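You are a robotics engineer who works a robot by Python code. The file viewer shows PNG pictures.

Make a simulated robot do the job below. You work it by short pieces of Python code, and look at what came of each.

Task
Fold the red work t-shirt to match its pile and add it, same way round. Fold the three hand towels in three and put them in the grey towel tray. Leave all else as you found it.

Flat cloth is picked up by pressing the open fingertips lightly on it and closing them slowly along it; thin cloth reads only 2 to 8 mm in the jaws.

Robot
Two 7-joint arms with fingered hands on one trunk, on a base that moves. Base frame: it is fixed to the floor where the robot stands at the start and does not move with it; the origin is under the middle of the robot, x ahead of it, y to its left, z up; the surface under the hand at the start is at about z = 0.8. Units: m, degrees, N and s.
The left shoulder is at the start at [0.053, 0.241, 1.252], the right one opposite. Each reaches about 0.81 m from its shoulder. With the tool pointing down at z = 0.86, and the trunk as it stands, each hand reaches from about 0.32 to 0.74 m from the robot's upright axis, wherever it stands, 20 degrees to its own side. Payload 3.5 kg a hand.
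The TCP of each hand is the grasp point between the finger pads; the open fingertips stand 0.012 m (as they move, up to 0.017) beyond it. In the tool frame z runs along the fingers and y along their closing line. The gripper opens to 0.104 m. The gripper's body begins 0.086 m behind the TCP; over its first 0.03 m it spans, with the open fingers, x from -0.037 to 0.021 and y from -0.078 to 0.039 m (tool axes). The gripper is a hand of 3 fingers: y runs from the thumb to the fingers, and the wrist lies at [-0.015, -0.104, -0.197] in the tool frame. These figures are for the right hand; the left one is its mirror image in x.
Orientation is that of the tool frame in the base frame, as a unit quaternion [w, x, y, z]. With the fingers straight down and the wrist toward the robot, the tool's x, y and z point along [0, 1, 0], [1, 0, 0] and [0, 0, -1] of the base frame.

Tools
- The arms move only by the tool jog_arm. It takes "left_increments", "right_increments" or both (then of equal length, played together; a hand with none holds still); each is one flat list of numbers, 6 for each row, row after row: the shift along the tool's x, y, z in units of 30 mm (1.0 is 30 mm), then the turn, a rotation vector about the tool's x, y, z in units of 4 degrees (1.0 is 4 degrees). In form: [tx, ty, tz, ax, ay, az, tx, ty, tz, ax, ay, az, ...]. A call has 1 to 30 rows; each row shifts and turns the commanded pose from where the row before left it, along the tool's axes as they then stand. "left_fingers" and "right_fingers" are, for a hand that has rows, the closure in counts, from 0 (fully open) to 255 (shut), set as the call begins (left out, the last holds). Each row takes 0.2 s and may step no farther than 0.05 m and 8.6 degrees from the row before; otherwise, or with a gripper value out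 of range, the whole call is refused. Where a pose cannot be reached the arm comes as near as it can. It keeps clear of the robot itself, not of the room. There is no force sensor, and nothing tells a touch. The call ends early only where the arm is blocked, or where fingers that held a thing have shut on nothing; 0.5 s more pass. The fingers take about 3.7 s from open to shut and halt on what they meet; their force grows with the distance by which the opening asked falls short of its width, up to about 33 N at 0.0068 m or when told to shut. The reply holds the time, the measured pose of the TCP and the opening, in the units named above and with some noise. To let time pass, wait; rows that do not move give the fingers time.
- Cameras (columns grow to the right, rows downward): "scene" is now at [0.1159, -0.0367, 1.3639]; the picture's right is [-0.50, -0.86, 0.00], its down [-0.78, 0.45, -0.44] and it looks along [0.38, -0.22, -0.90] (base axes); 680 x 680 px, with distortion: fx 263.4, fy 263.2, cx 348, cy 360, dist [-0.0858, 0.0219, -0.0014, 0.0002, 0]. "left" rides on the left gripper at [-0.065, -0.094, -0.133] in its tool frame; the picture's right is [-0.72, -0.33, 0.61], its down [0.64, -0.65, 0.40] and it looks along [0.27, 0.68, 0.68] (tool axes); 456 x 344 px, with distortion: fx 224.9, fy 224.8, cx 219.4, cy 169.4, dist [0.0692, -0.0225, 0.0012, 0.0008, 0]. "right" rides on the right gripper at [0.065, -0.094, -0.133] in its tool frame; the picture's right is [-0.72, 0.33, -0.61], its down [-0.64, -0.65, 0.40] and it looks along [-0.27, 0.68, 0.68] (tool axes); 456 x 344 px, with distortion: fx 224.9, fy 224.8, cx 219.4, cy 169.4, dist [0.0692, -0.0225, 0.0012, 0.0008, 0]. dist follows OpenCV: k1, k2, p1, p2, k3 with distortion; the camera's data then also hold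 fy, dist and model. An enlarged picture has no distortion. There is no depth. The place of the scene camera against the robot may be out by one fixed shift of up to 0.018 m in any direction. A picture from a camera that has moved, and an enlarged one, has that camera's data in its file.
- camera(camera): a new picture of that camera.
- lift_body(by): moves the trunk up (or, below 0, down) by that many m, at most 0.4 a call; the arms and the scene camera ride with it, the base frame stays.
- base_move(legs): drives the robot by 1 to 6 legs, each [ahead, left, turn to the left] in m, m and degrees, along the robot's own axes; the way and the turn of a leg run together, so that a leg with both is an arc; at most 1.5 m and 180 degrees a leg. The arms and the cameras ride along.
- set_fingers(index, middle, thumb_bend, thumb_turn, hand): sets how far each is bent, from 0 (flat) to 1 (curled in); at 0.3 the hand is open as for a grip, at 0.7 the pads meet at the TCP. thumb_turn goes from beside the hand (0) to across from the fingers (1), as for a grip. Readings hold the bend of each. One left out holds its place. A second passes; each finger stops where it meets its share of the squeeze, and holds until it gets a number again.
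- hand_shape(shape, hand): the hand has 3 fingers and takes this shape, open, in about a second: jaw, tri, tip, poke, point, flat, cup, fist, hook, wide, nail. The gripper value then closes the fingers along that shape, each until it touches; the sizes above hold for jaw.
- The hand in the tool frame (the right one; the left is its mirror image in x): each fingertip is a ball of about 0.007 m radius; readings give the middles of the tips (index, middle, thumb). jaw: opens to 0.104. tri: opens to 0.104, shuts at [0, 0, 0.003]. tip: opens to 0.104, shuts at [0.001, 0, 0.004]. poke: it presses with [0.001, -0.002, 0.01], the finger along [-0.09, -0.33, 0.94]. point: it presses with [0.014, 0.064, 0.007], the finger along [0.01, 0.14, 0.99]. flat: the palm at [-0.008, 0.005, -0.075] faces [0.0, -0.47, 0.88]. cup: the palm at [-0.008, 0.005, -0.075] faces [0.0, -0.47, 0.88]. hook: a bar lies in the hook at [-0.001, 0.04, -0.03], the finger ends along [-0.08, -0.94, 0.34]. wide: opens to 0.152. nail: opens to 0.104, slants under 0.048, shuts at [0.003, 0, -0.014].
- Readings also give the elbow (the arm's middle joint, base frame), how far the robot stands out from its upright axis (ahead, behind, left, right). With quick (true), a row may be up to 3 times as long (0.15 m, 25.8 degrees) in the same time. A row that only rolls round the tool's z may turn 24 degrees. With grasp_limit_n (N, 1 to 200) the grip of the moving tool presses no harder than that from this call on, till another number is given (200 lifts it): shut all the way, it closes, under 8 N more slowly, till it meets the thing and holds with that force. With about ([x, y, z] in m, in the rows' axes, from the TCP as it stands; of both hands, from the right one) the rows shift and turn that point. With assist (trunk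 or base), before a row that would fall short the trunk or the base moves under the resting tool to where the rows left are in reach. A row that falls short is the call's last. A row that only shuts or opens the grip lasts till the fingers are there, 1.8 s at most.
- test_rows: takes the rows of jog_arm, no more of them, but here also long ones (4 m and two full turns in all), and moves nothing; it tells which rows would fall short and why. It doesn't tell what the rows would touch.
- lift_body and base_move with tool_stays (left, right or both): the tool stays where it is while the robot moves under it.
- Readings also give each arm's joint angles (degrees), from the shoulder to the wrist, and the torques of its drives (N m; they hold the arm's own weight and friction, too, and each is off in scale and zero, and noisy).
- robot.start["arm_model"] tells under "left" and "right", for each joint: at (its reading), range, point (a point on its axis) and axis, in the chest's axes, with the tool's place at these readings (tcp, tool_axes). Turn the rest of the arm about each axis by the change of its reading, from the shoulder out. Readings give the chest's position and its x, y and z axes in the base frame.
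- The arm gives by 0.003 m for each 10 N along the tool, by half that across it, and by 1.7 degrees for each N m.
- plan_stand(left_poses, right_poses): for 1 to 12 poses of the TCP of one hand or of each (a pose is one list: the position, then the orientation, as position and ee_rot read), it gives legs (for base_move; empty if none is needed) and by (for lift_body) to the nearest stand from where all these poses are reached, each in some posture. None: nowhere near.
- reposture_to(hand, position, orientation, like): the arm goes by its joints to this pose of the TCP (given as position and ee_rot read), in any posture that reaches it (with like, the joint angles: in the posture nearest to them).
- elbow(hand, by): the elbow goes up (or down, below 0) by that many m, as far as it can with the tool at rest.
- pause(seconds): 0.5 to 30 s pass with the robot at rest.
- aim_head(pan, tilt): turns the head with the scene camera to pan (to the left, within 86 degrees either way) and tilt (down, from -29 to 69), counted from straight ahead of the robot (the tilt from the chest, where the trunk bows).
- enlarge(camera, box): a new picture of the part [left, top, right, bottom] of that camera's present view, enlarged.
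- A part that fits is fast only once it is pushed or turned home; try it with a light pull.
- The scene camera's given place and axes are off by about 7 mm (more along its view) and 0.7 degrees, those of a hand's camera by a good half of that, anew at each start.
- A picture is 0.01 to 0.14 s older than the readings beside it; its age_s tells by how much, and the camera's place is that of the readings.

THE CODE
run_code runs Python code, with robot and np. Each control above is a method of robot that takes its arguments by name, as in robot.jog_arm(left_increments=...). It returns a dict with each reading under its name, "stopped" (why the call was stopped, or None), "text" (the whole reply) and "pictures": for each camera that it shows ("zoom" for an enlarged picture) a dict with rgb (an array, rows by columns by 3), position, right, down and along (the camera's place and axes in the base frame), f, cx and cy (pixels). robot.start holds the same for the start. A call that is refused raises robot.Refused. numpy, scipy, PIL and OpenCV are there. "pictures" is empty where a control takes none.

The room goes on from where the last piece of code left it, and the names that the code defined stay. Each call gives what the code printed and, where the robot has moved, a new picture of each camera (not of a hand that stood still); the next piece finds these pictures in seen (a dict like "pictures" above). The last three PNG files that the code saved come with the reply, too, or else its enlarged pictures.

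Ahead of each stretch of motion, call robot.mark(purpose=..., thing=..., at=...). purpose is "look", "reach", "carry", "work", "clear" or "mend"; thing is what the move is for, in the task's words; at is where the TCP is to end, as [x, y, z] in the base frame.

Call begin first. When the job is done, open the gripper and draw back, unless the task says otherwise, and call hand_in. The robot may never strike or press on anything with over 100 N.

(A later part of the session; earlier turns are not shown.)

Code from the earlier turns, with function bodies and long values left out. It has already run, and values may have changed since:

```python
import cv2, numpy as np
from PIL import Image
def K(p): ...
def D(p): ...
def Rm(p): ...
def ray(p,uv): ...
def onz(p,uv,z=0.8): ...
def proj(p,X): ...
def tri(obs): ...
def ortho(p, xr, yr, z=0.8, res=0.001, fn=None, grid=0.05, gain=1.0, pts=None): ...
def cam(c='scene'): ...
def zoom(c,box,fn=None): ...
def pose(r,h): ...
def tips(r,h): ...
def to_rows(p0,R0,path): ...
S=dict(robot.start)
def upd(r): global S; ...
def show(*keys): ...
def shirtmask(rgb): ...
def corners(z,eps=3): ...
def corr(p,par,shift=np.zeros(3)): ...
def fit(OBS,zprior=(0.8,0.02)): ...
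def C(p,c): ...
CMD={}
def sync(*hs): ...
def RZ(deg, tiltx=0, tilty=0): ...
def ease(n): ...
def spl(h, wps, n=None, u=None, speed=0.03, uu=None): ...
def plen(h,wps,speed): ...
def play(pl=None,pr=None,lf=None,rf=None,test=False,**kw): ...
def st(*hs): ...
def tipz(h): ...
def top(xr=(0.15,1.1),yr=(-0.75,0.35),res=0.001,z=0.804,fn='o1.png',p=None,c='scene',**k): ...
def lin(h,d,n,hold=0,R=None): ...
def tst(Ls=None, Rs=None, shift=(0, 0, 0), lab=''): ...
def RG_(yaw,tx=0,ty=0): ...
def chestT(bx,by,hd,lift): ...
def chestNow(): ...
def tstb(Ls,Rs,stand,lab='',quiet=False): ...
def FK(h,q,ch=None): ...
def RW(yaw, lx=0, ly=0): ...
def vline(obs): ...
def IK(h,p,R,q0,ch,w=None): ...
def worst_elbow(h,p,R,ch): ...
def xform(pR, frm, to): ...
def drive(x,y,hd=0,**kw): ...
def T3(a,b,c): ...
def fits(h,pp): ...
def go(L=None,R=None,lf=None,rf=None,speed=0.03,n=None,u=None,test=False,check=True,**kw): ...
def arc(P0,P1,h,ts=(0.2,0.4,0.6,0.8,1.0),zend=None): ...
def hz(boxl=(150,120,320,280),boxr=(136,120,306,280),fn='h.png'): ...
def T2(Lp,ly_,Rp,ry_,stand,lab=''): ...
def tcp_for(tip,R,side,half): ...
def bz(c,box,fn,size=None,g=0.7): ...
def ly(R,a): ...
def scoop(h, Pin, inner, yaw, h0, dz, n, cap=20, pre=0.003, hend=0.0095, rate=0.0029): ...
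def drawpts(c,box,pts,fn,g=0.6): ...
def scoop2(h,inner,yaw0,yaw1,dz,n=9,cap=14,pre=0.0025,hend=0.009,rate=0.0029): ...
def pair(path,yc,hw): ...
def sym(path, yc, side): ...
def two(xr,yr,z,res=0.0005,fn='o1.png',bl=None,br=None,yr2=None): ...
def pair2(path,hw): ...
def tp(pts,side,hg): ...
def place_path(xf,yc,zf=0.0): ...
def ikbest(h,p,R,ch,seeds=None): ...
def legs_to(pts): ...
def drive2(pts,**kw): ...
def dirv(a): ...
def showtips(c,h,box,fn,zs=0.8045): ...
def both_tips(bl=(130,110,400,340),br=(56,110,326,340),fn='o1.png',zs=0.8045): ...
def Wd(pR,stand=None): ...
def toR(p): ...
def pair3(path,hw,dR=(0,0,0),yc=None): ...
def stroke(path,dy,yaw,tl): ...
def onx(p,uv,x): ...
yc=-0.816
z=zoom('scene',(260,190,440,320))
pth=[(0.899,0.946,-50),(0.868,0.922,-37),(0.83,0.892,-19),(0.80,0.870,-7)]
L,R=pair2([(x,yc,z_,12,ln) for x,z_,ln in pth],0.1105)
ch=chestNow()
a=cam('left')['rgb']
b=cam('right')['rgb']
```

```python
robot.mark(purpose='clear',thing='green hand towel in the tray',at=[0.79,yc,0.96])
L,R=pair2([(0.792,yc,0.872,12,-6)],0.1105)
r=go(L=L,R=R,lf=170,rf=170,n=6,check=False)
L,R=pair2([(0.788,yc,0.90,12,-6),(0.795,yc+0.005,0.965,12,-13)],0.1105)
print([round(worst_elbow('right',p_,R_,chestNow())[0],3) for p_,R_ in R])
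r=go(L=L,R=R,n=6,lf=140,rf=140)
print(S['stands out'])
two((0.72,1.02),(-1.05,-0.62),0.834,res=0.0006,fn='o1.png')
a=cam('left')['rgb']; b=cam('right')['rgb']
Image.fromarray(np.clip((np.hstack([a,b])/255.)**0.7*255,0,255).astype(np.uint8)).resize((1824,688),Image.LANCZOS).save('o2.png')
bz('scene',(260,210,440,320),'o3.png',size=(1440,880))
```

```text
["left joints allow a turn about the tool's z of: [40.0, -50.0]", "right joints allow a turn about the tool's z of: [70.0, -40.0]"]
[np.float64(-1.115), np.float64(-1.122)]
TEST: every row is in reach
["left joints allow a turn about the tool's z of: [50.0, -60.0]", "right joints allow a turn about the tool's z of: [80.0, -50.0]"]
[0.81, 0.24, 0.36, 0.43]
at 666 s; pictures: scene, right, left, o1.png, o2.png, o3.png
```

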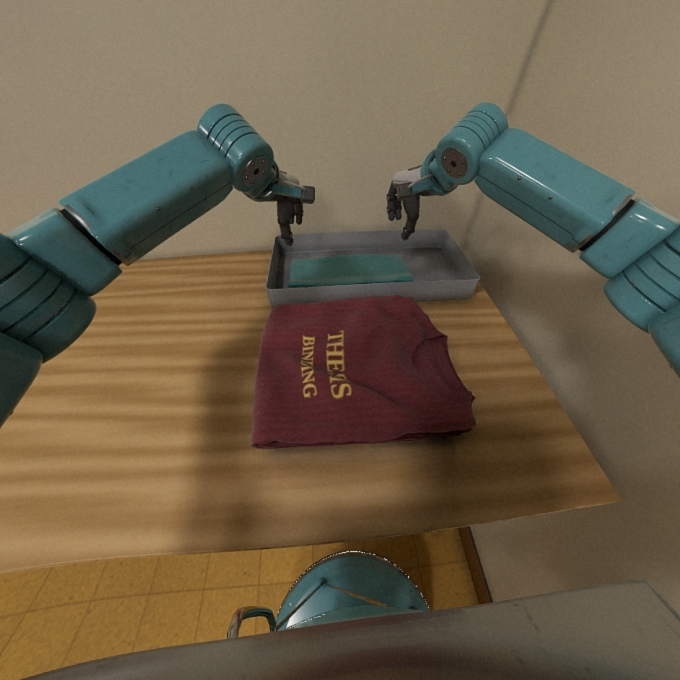

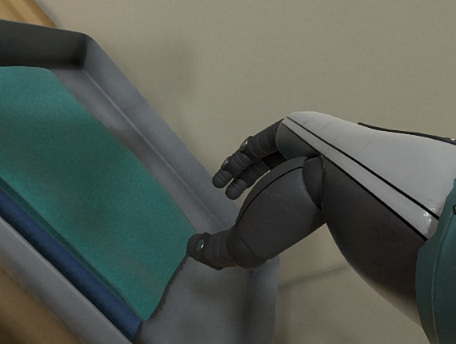

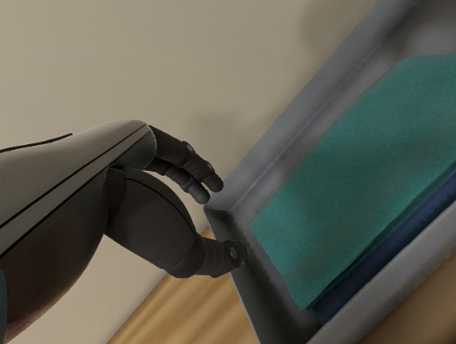

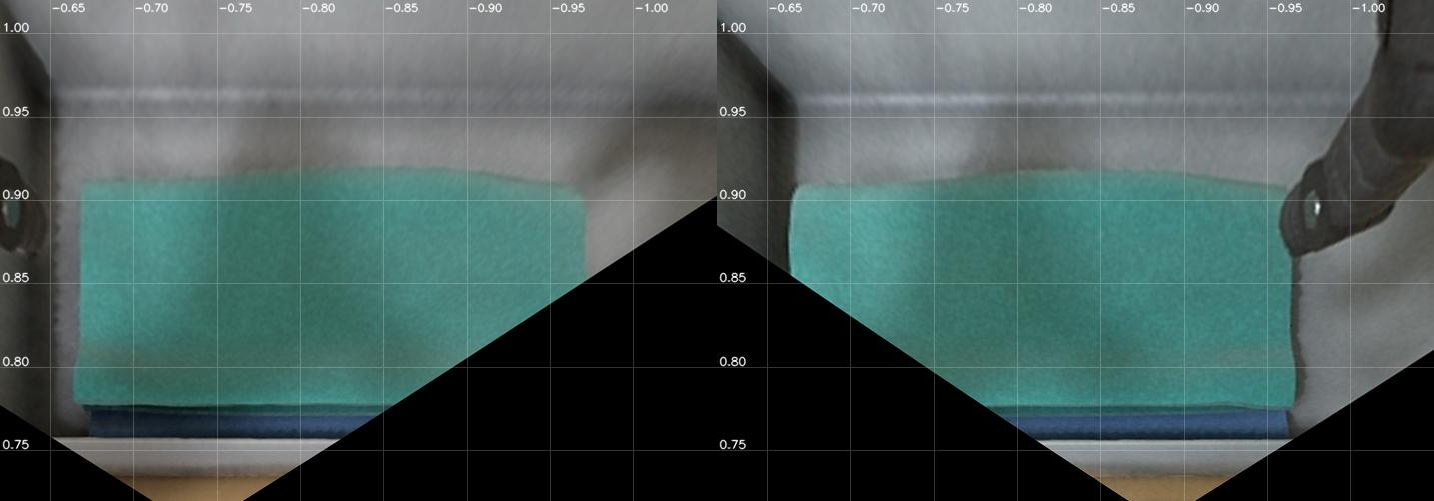

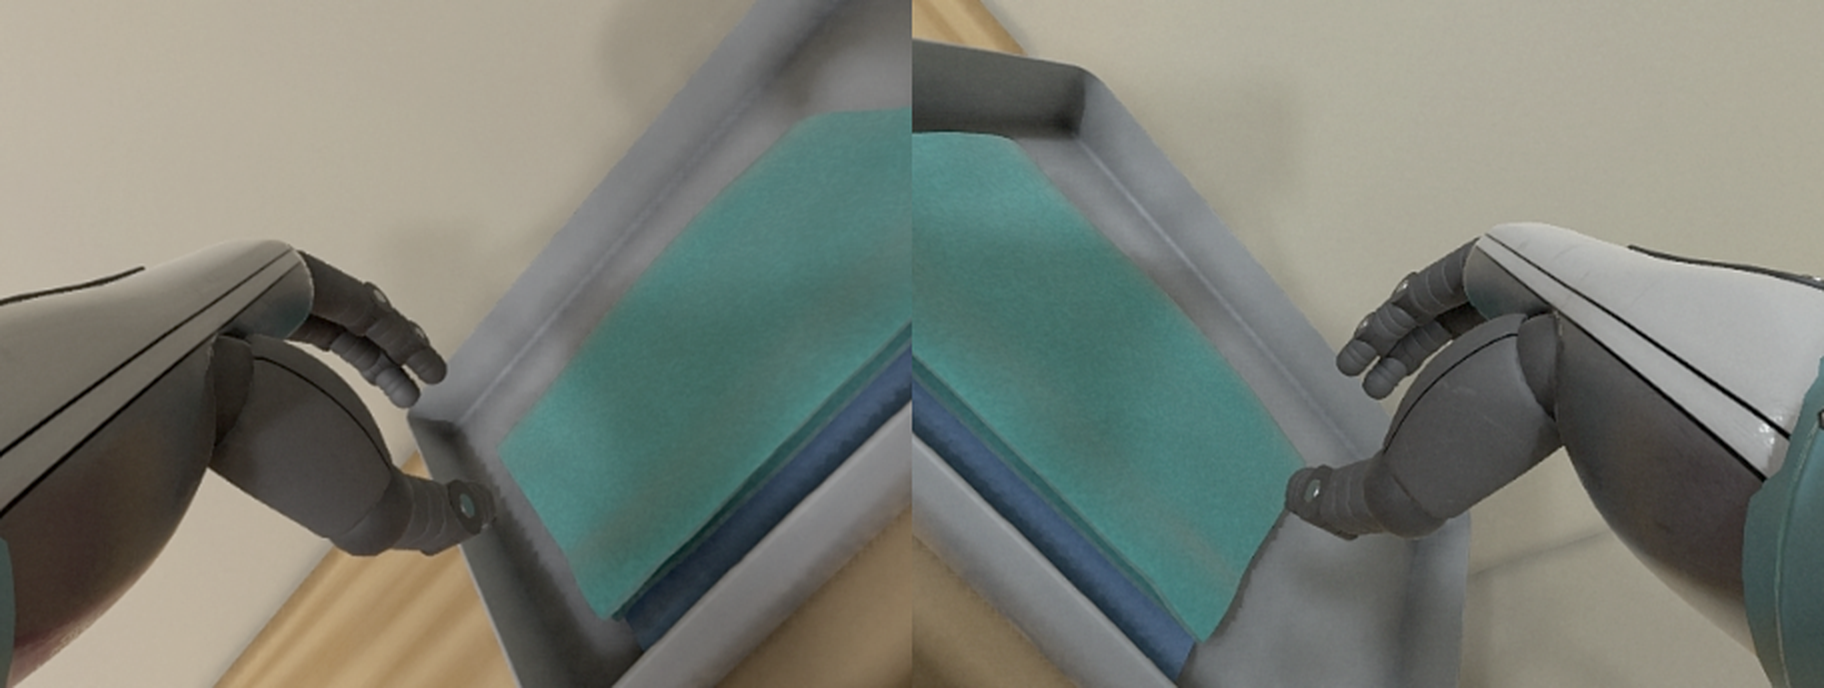

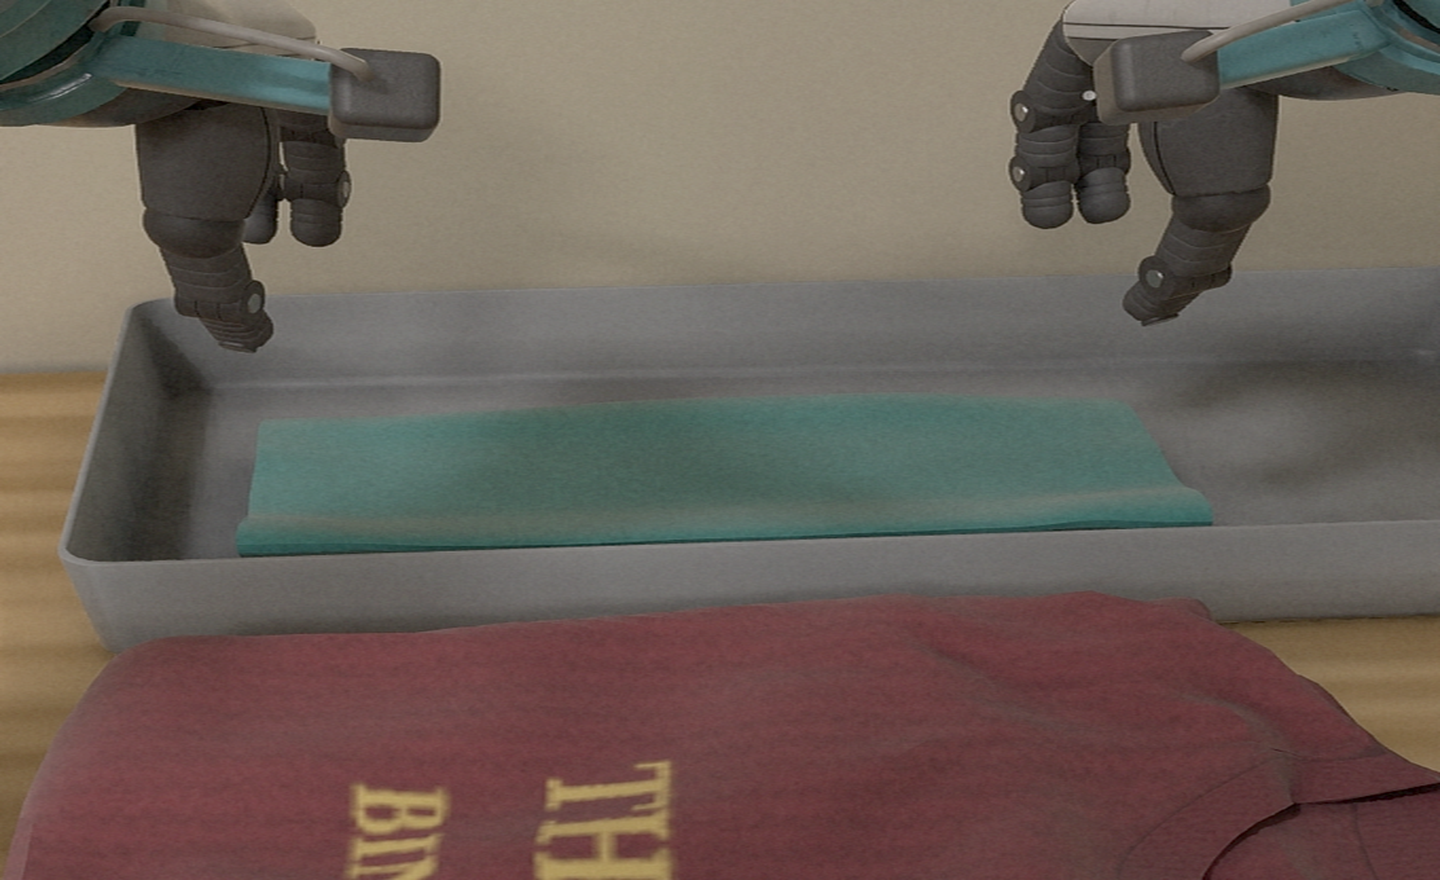

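```python
robot.mark(purpose='reach',thing='yellow hand towel',at=[0.79,0.17,0.965])
r=drive2([(0.022,0.33,0)])
zy=bz('scene',None,'o3.png')
print(S['left_position'],S['right_position'])
a=cam('left')['rgb']; b=cam('right')['rgb']
Image.fromarray(np.clip((np.hstack([a,b])/255.)**0.7*255,0,255).astype(np.uint8)).resize((1824,688),Image.LANCZOS).save('o2.png')
```

```text
stand [0.0328, 0.3357, -0.4]
[0.7862, 0.3912, 0.9657] [0.7853, 0.1692, 0.9653]
at 672 s; pictures: scene, right, left, o3.png, o2.png
```

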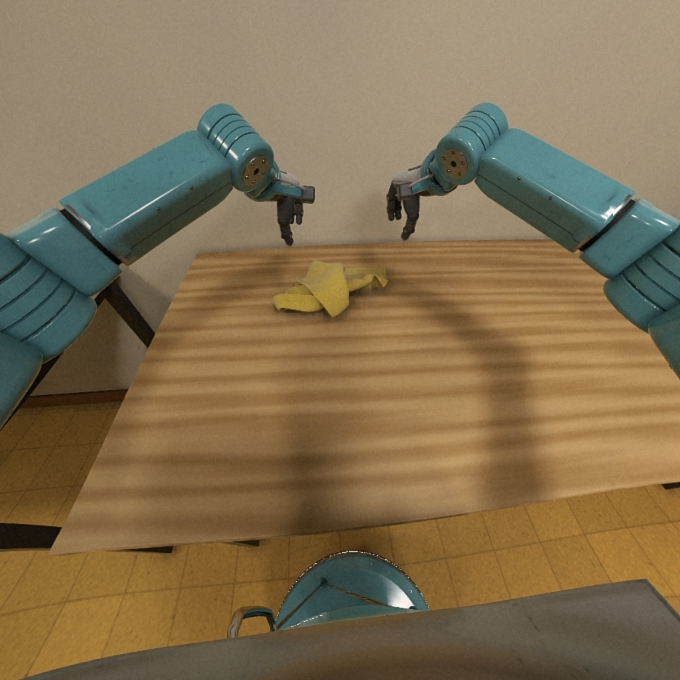

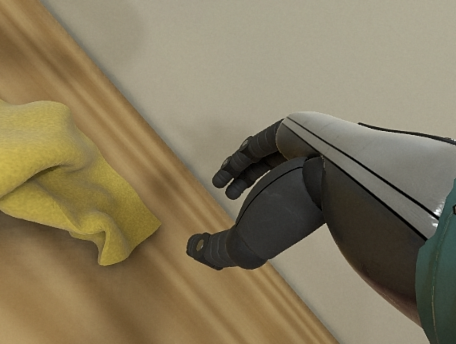

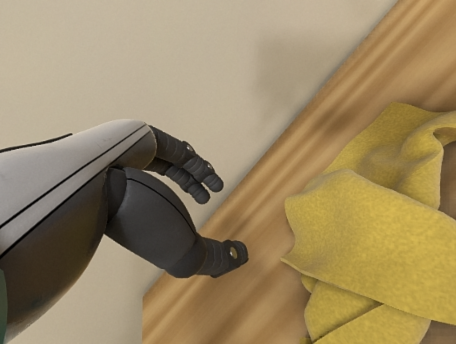

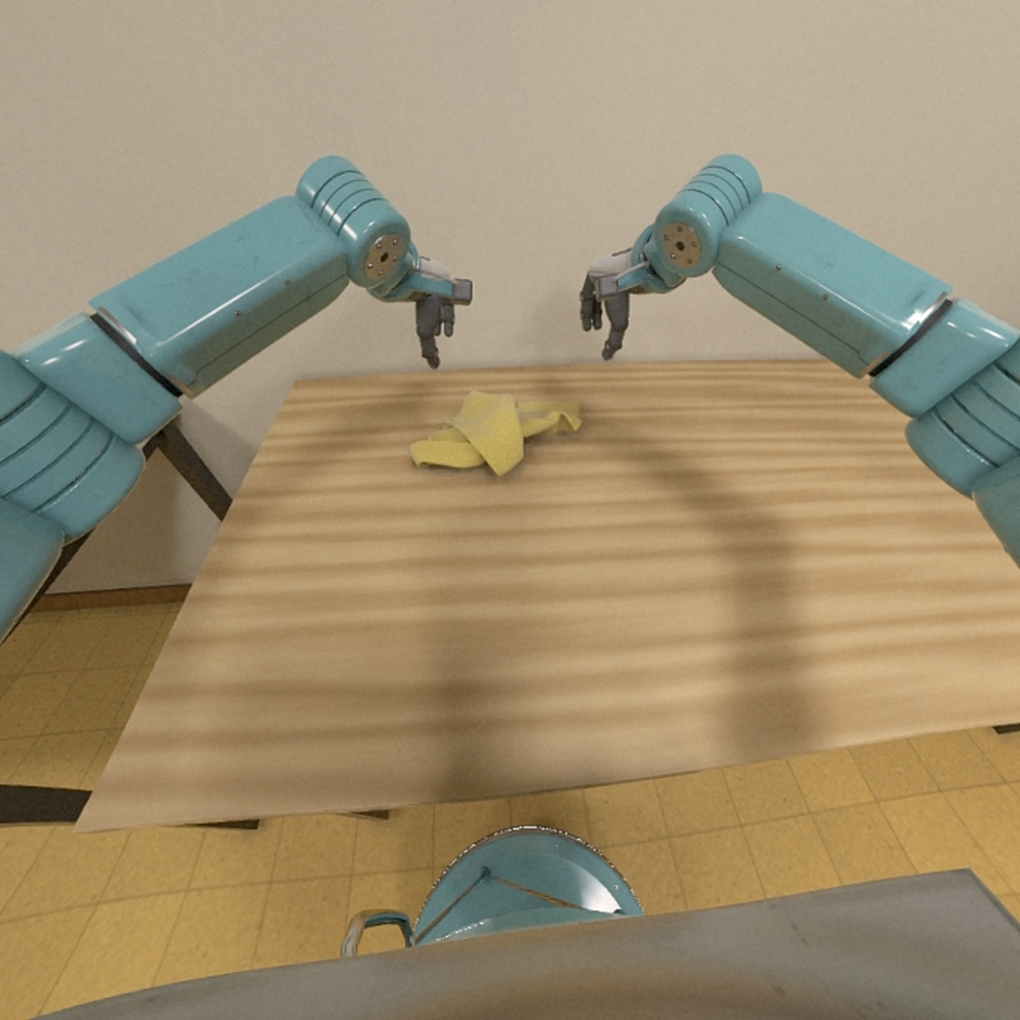

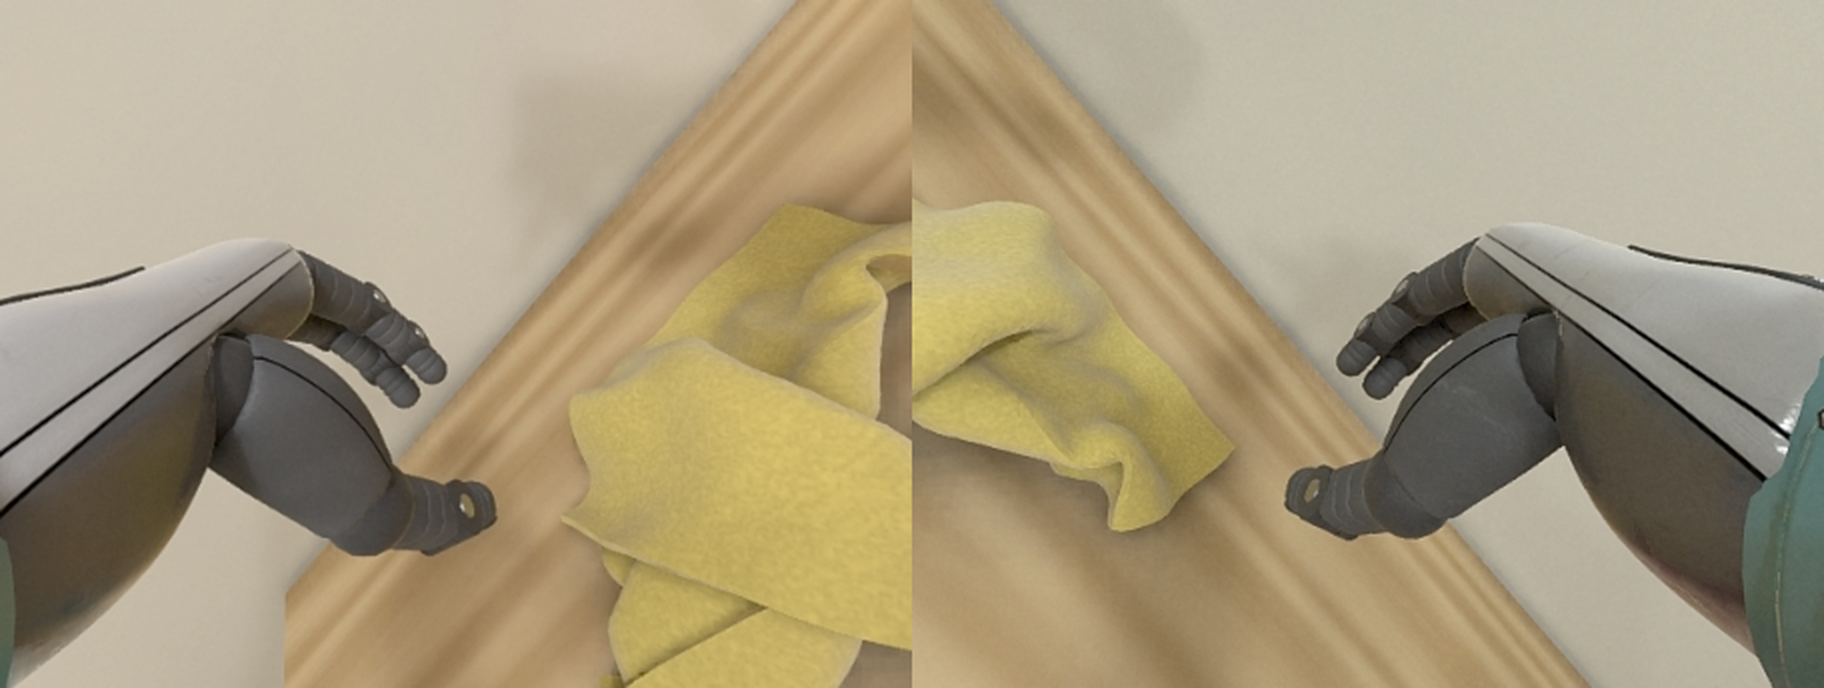

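```python
ZS=bz('scene',(265,240,400,330),'o1.png',size=(1620,1080),g=0.85)
ZR=bz('right',(0,90,200,290),'o2.png',size=(1200,1200),g=0.85)
ZL=bz('left',(260,90,456,344),'o3.png',size=(980,1270),g=0.85)
print(ZS['rgb'].shape,ZR['rgb'].shape,ZL['rgb'].shape)
```

```text
(680, 680, 3) (347, 456, 3) (347, 456, 3)
at 672 s; pictures: o1.png, o2.png, o3.png
```

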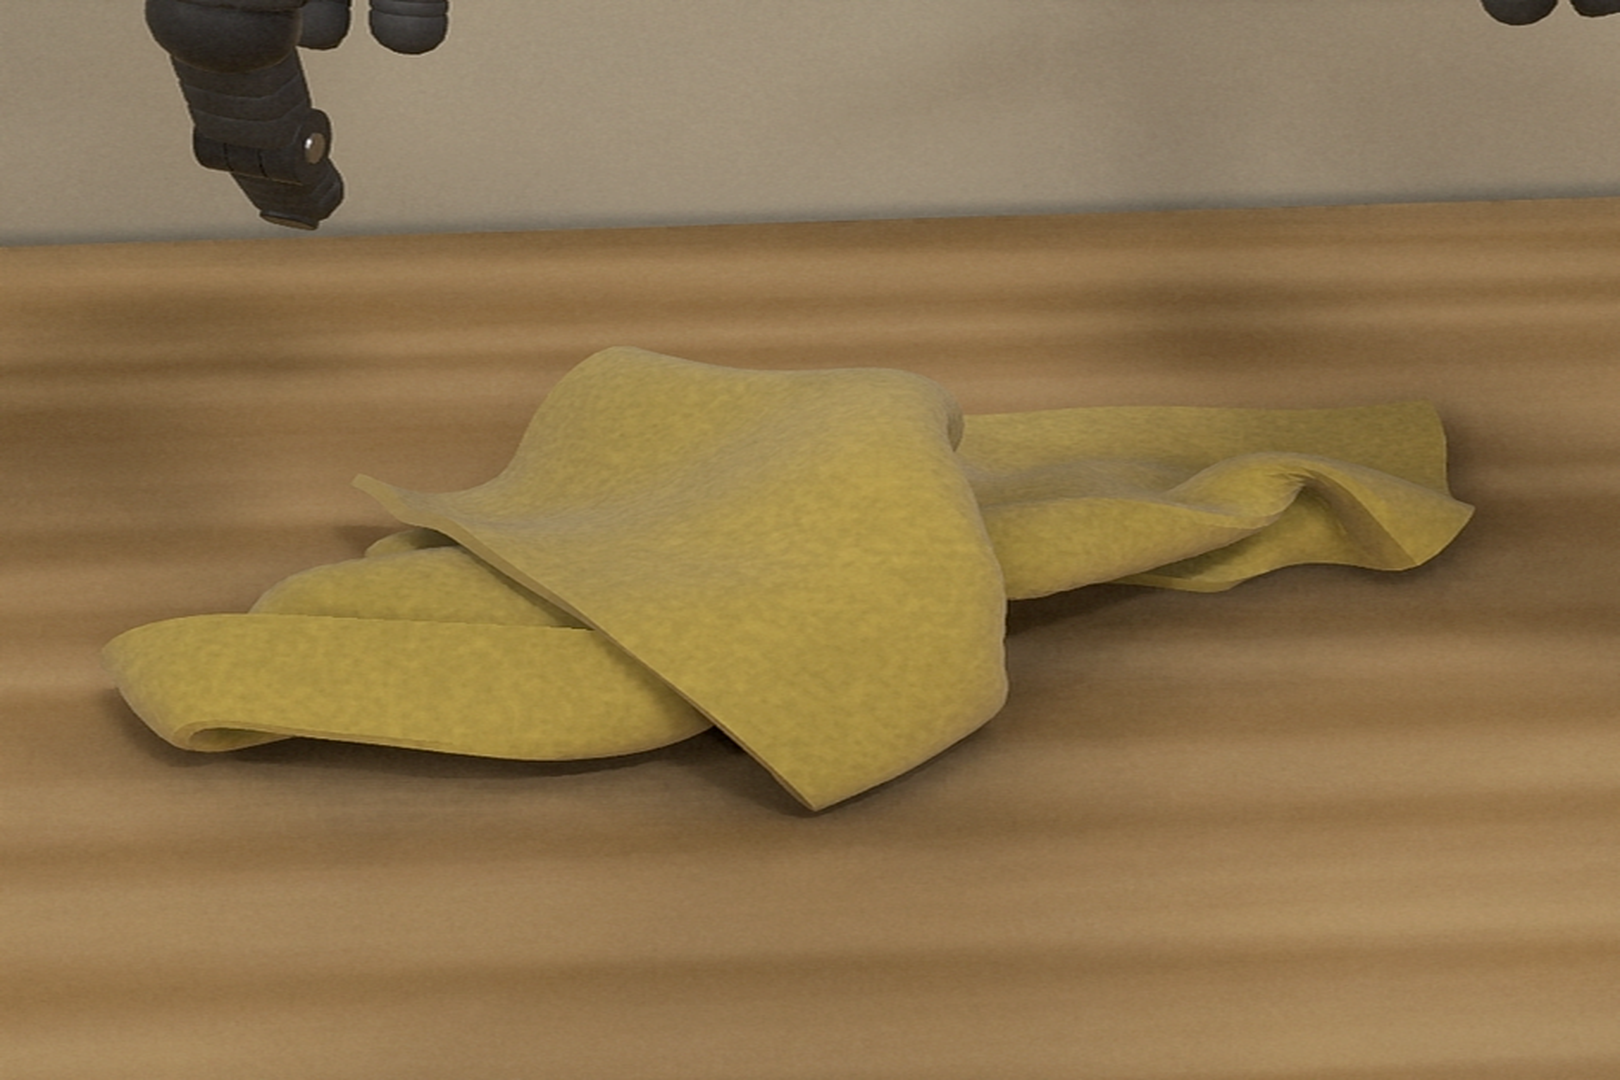

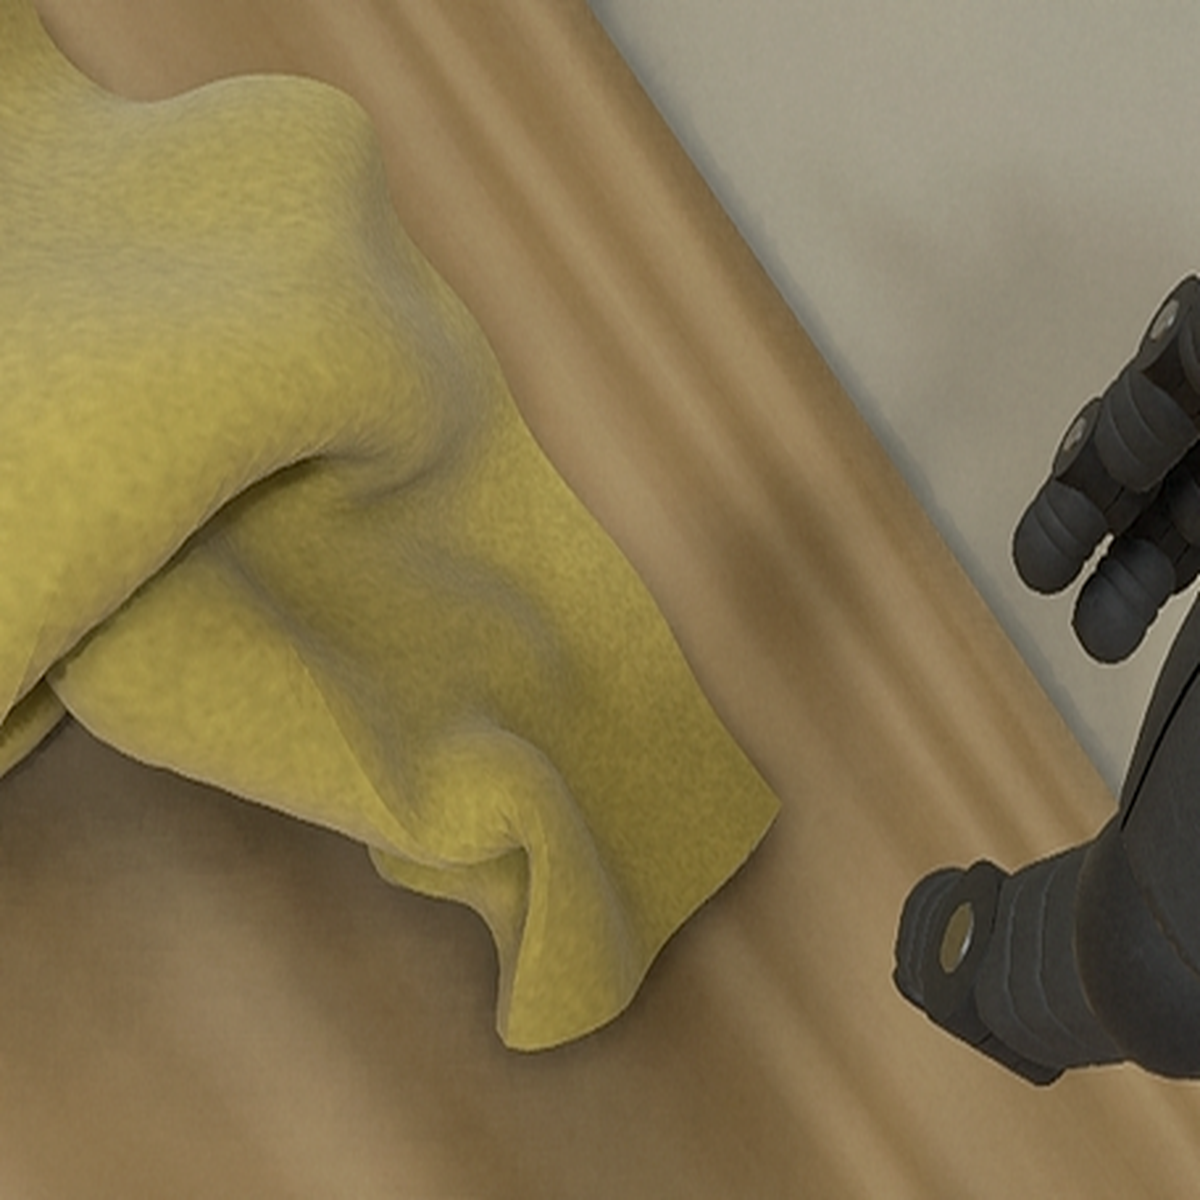

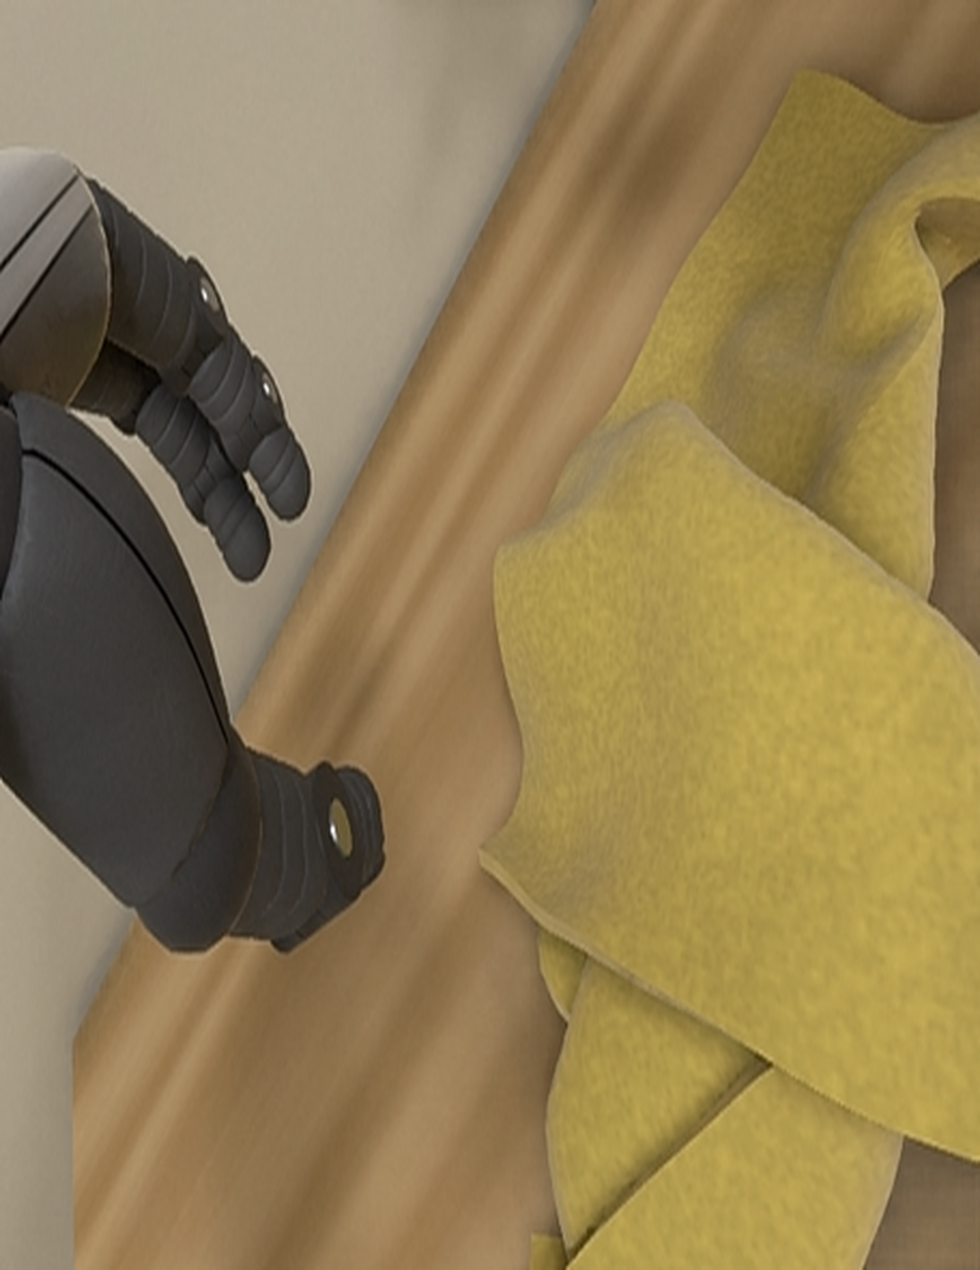

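```python
ps=C(cam('scene'),'scene'); pl_=C(cam('left'),'left'); pr_=C(cam('right'),'right'); zs=C(ZS,'scene')
def zs_uv(u,v): return (u*680/1620,v*680/1080)
print('A',tri([(pr_,(160.5,224)),(pl_,(394,102)),(zs,zs_uv(1432,401))]))
print('B',tri([(pl_,(281,259.5)),(zs,zs_uv(356,480))]))
print('nearfold R',tri([(pr_,(101,265)),(zs,zs_uv(1412,568))]))
a=ortho(pl_,(0.66,0.94),(0.12,0.52),z=0.82,res=0.0005,gain=1.2); b=ortho(pr_,(0.66,0.94),(0.12,0.52),z=0.82,res=0.0005,gain=1.2)
Image.fromarray(np.hstack([a,b])).save('o1.png')
ortho(zs,(0.66,0.94),(0.12,0.52),z=0.81,res=0.0005,gain=1.2,fn='o2.png')
pass
```

```text
A (array([0.8771, 0.1701, 0.8099]), [np.float64(0.0018883927615381943), np.float64(0.001202135575399396), np.float64(0.0016980236234768358)])
B (array([0.8281, 0.4125, 0.8253]), [np.float64(0.0007950158235884905), np.float64(0.0007950158235883689)])
nearfold R (array([0.7872, 0.1904, 0.8055]), [np.float64(4.543126111827092e-05), np.float64(4.543126111839307e-05)])
at 672 s; pictures: o1.png, o2.png
```

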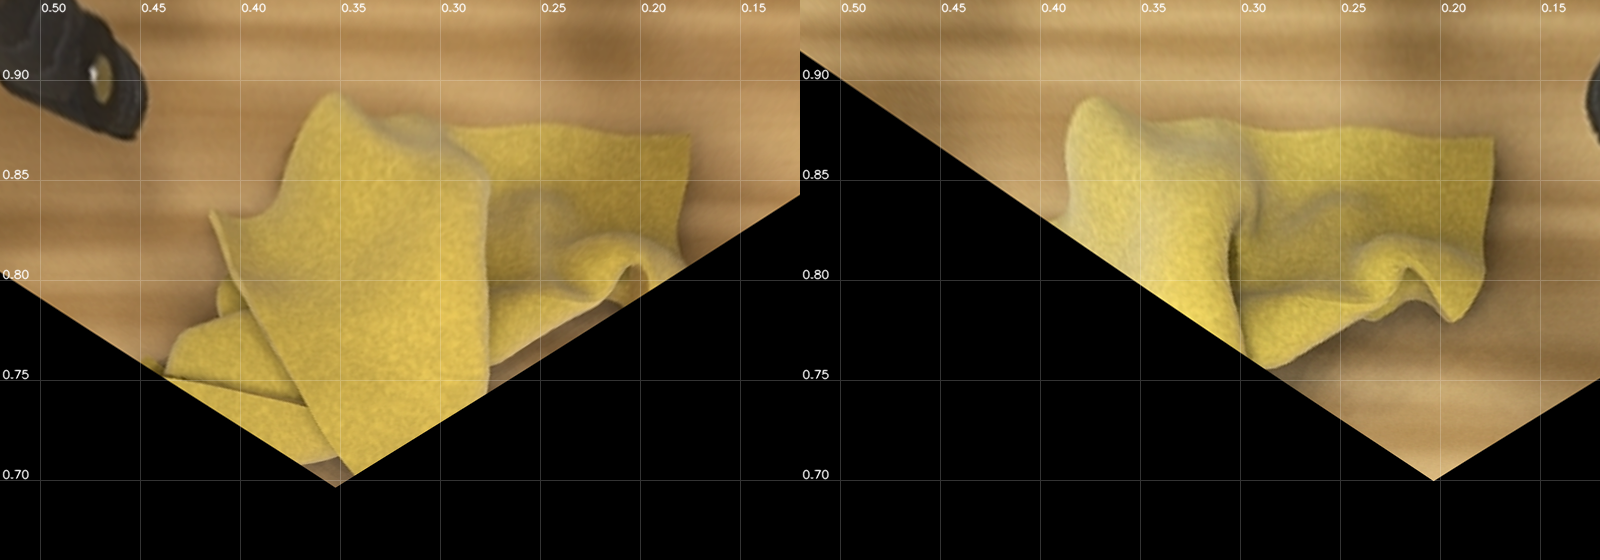

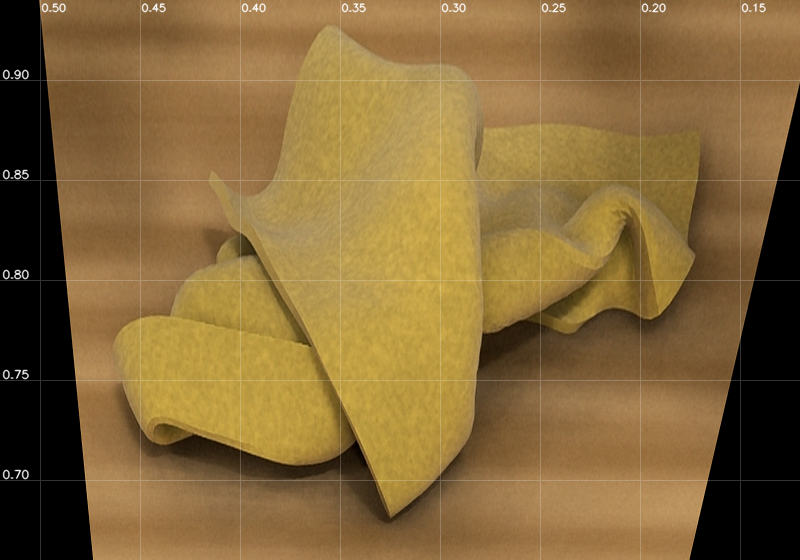

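```python
t=tips(S,'left'); hg=np.linalg.norm((t[0]+t[1])/2-t[2])/2; print(hg)
L=tp([(0.742,0.43,0.88,0,-15),(0.745,0.433,0.820,0,-15)],'t',hg)
R=tp([(0.78,0.245,0.88,-5,-15),(0.785,0.258,0.820,-8,-15)],'t',hg)
robot.mark(purpose='reach',thing='yellow hand towel, press to draw it nearer',at=list(np.round(R[-1][0],3)))
r=go(L=L,R=R,speed=0.018)
st()
a=cam('left')['rgb']; b=cam('right')['rgb']
Image.fromarray(np.clip((np.hstack([a,b])/255.)**0.8*255,0,255).astype(np.uint8)).resize((1824,688),Image.LANCZOS).save('o2.png')
bz('scene',(255,230,410,335),'o1.png',size=(1550,1050),g=0.85)
```

```text
0.031207561183149164
TEST: every row is in reach
["left joints allow a turn about the tool's z of: [40.0, -50.0]", "right joints allow a turn about the tool's z of: [30.0, -40.0]"]
left pos [0.7737 0.4319 0.8318] err mm [-0.2 -1.1 -0.4] rot err [0.3 0.2 0.2] w 0.0464 bend [0.52, 0.52, 0.52, 1.0]
   tips [[0.8044, 0.4256, 0.8369], [0.8052, 0.4435, 0.8367], [0.7446, 0.4321, 0.8204]]
   q [88.7, 19.8, -79.4, 72.9, 27.8, -60.8, 64.4] tau [10.89, -1.44, 5.12, 1.85, -0.27, 0.32, 0.11]
right pos [0.8138 0.2541 0.8329] err mm [0.2 0.1 0.7] rot err [0.  0.2 0.1] w 0.0463 bend [0.52, 0.52, 0.54, 1.0]
   tips [[0.8437, 0.2565, 0.8377], [0.842, 0.2388, 0.8374], [0.7856, 0.2581, 0.8201]]
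   q [91.6, 5.5, -80.4, 49.6, 27.7, -57.9, 66.0] tau [13.54, -0.18, 4.36, 1.79, -0.37, 0.26, -0.01]
at 675 s; pictures: scene, right, left, o2.png, o1.png
```

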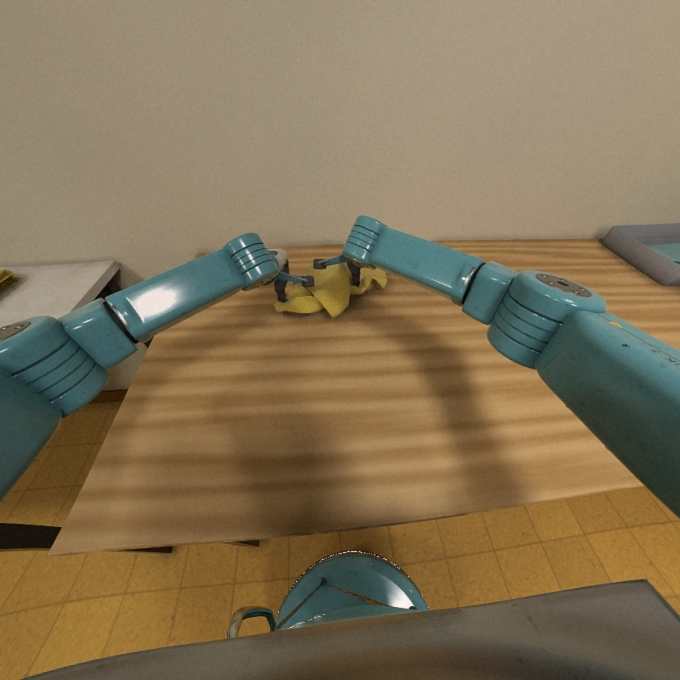

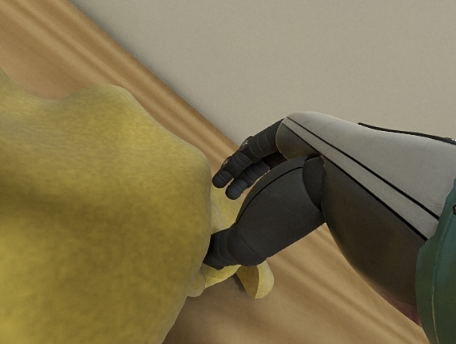

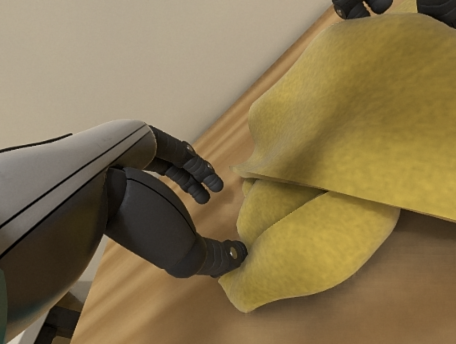

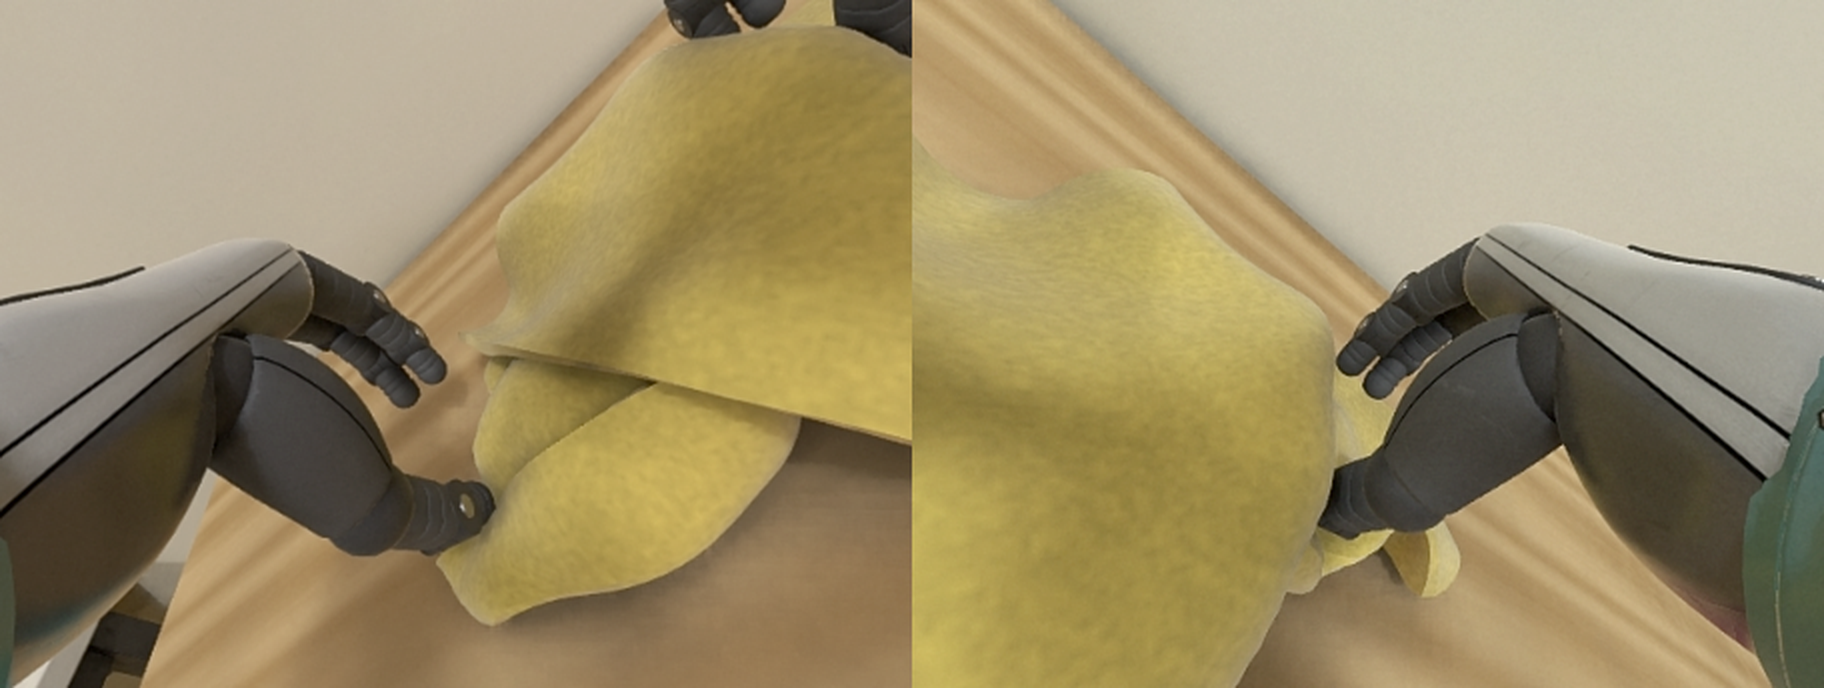

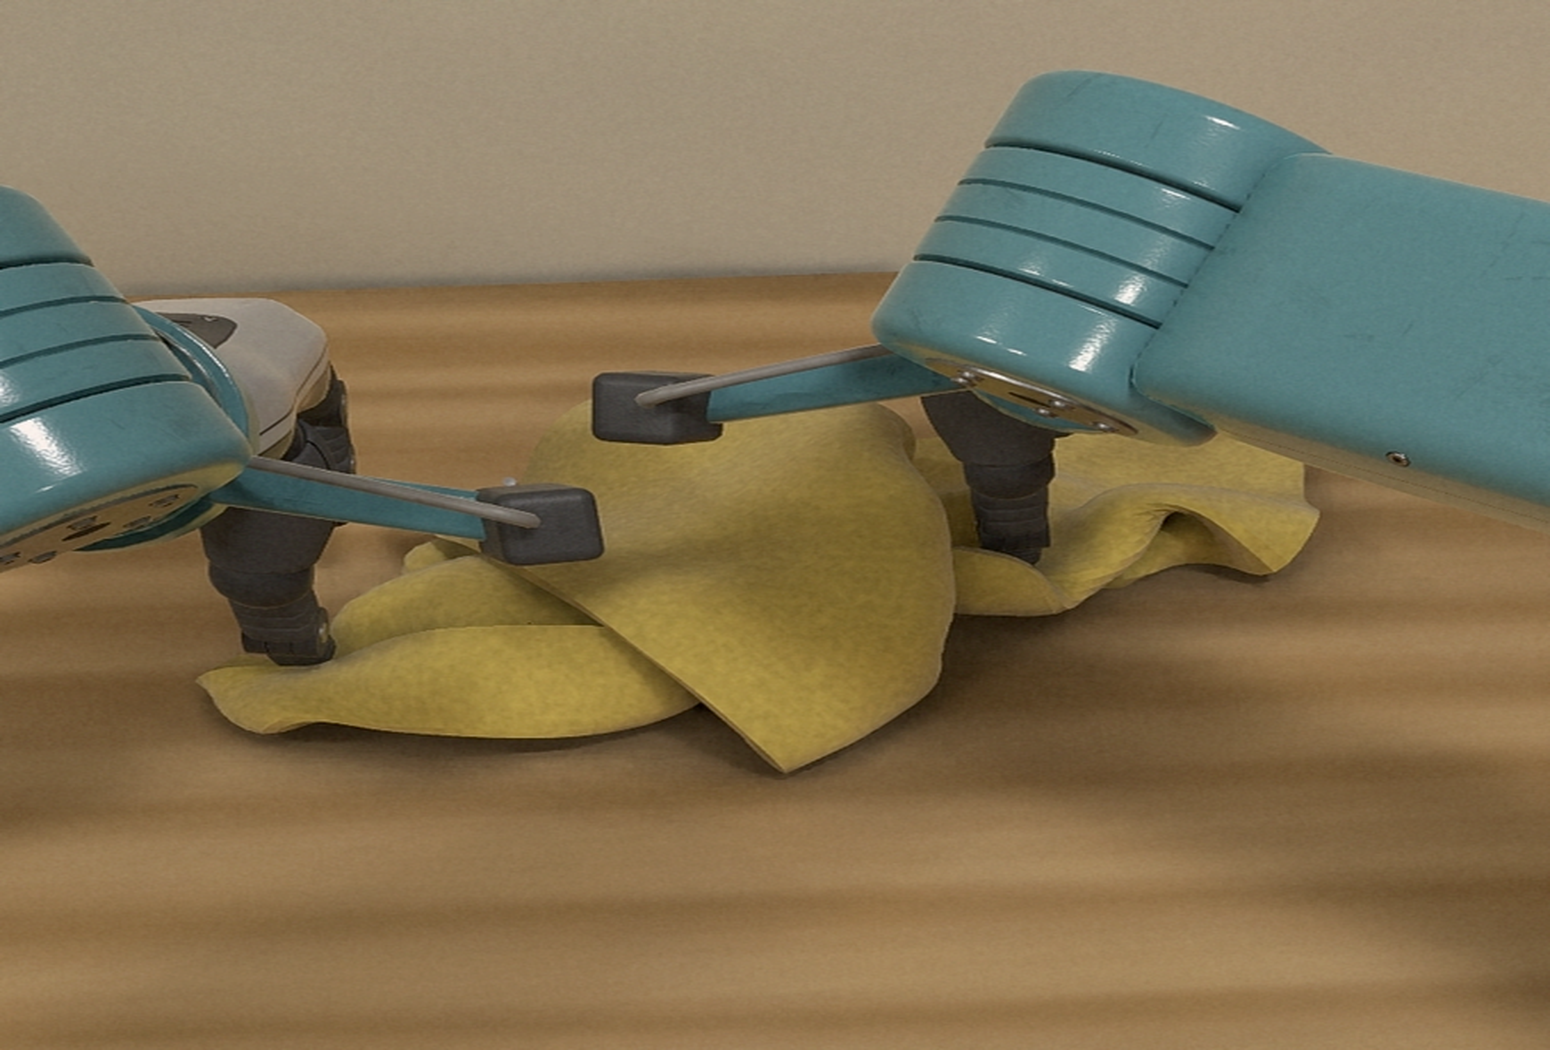

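```python
robot.mark(purpose='carry',thing='yellow hand towel, slide it into reach',at=[0.625,0.254,0.828])
r=play(lin('left',[0,0,-0.006],2),lin('right',[0,0,-0.005],2)); st()
xl=CMD['left'][0]; xr=CMD['right'][0]
r=go(L=[(xl+[-0.19,0,0],None)] if False else [(xl+[-0.19,0,0],CMD['left'][1])],R=[(xr+[-0.19,0,0],CMD['right'][1])],speed=0.018)
st()
a=cam('left')['rgb']; b=cam('right')['rgb']
Image.fromarray(np.clip((np.hstack([a,b])/255.)**0.8*255,0,255).astype(np.uint8)).resize((1824,688),Image.LANCZOS).save('o2.png')
bz('scene',(235,270,430,400),'o1.png',size=(1560,1040),g=0.85)
```

```text
["left joints allow a turn about the tool's z of: [40.0, -50.0]", "right joints allow a turn about the tool's z of: [30.0, -40.0]"]
left pos [0.7734 0.4316 0.8277] err mm [-0.5 -1.4  1.5] rot err [0.2 0.1 0.2] w 0.0461 bend [0.52, 0.52, 0.54, 1.0]
   tips [[0.8041, 0.4253, 0.8329], [0.8049, 0.4432, 0.8326], [0.7452, 0.4322, 0.8153]]
   q [88.2, 19.7, -79.4, 72.5, 27.5, -60.3, 64.5] tau [9.56, -1.36, 4.08, 1.13, 0.04, 0.06, 0.03]
right pos [0.8133 0.2539 0.8286] err mm [-0.3 -0.1  1.4] rot err [0.  0.2 0.1] w 0.0477 bend [0.52, 0.52, 0.5, 1.0]
   tips [[0.8432, 0.2563, 0.8334], [0.8415, 0.2386, 0.8331], [0.7849, 0.2585, 0.8179]]
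   q [91.2, 5.4, -80.4, 49.1, 27.3, -57.4, 66.2] tau [12.3, -0.62, 3.98, 1.75, -0.16, 0.05, -0.08]
TEST: every row is in reach
["left joints allow a turn about the tool's z of: [250.0, -50.0]", "right joints allow a turn about the tool's z of: [90.0, -230.0]"]
left pos [0.5841 0.4323 0.8275] err mm [ 0.2 -0.7  1.3] rot err [ 0.2 -0.   0.2] w 0.047 bend [0.52, 0.52, 0.52, 1.0]
   tips [[0.6148, 0.426, 0.8327], [0.6156, 0.4439, 0.8324], [0.5551, 0.4322, 0.8159]]
   q [80.5, 35.0, -82.1, 123.3, 17.0, -90.3, 83.4] tau [6.8, -0.78, 3.79, 1.88, 0.18, -0.01, 0.01]
right pos [0.6239 0.2545 0.8276] err mm [0.3 0.5 0.4] rot err [ 0.1  0.3 -0. ] w 0.0477 bend [0.52, 0.52, 0.52, 1.0]
   tips [[0.6538, 0.257, 0.8324], [0.6521, 0.2393, 0.832], [0.5948, 0.2584, 0.8151]]
   q [84.0, 25.6, -83.5, 110.2, 18.2, -92.6, 87.4] tau [9.03, -0.36, 6.0, 1.8, -0.36, 0.05, -0.05]
at 679 s; pictures: scene, right, left, o2.png, o1.png
```

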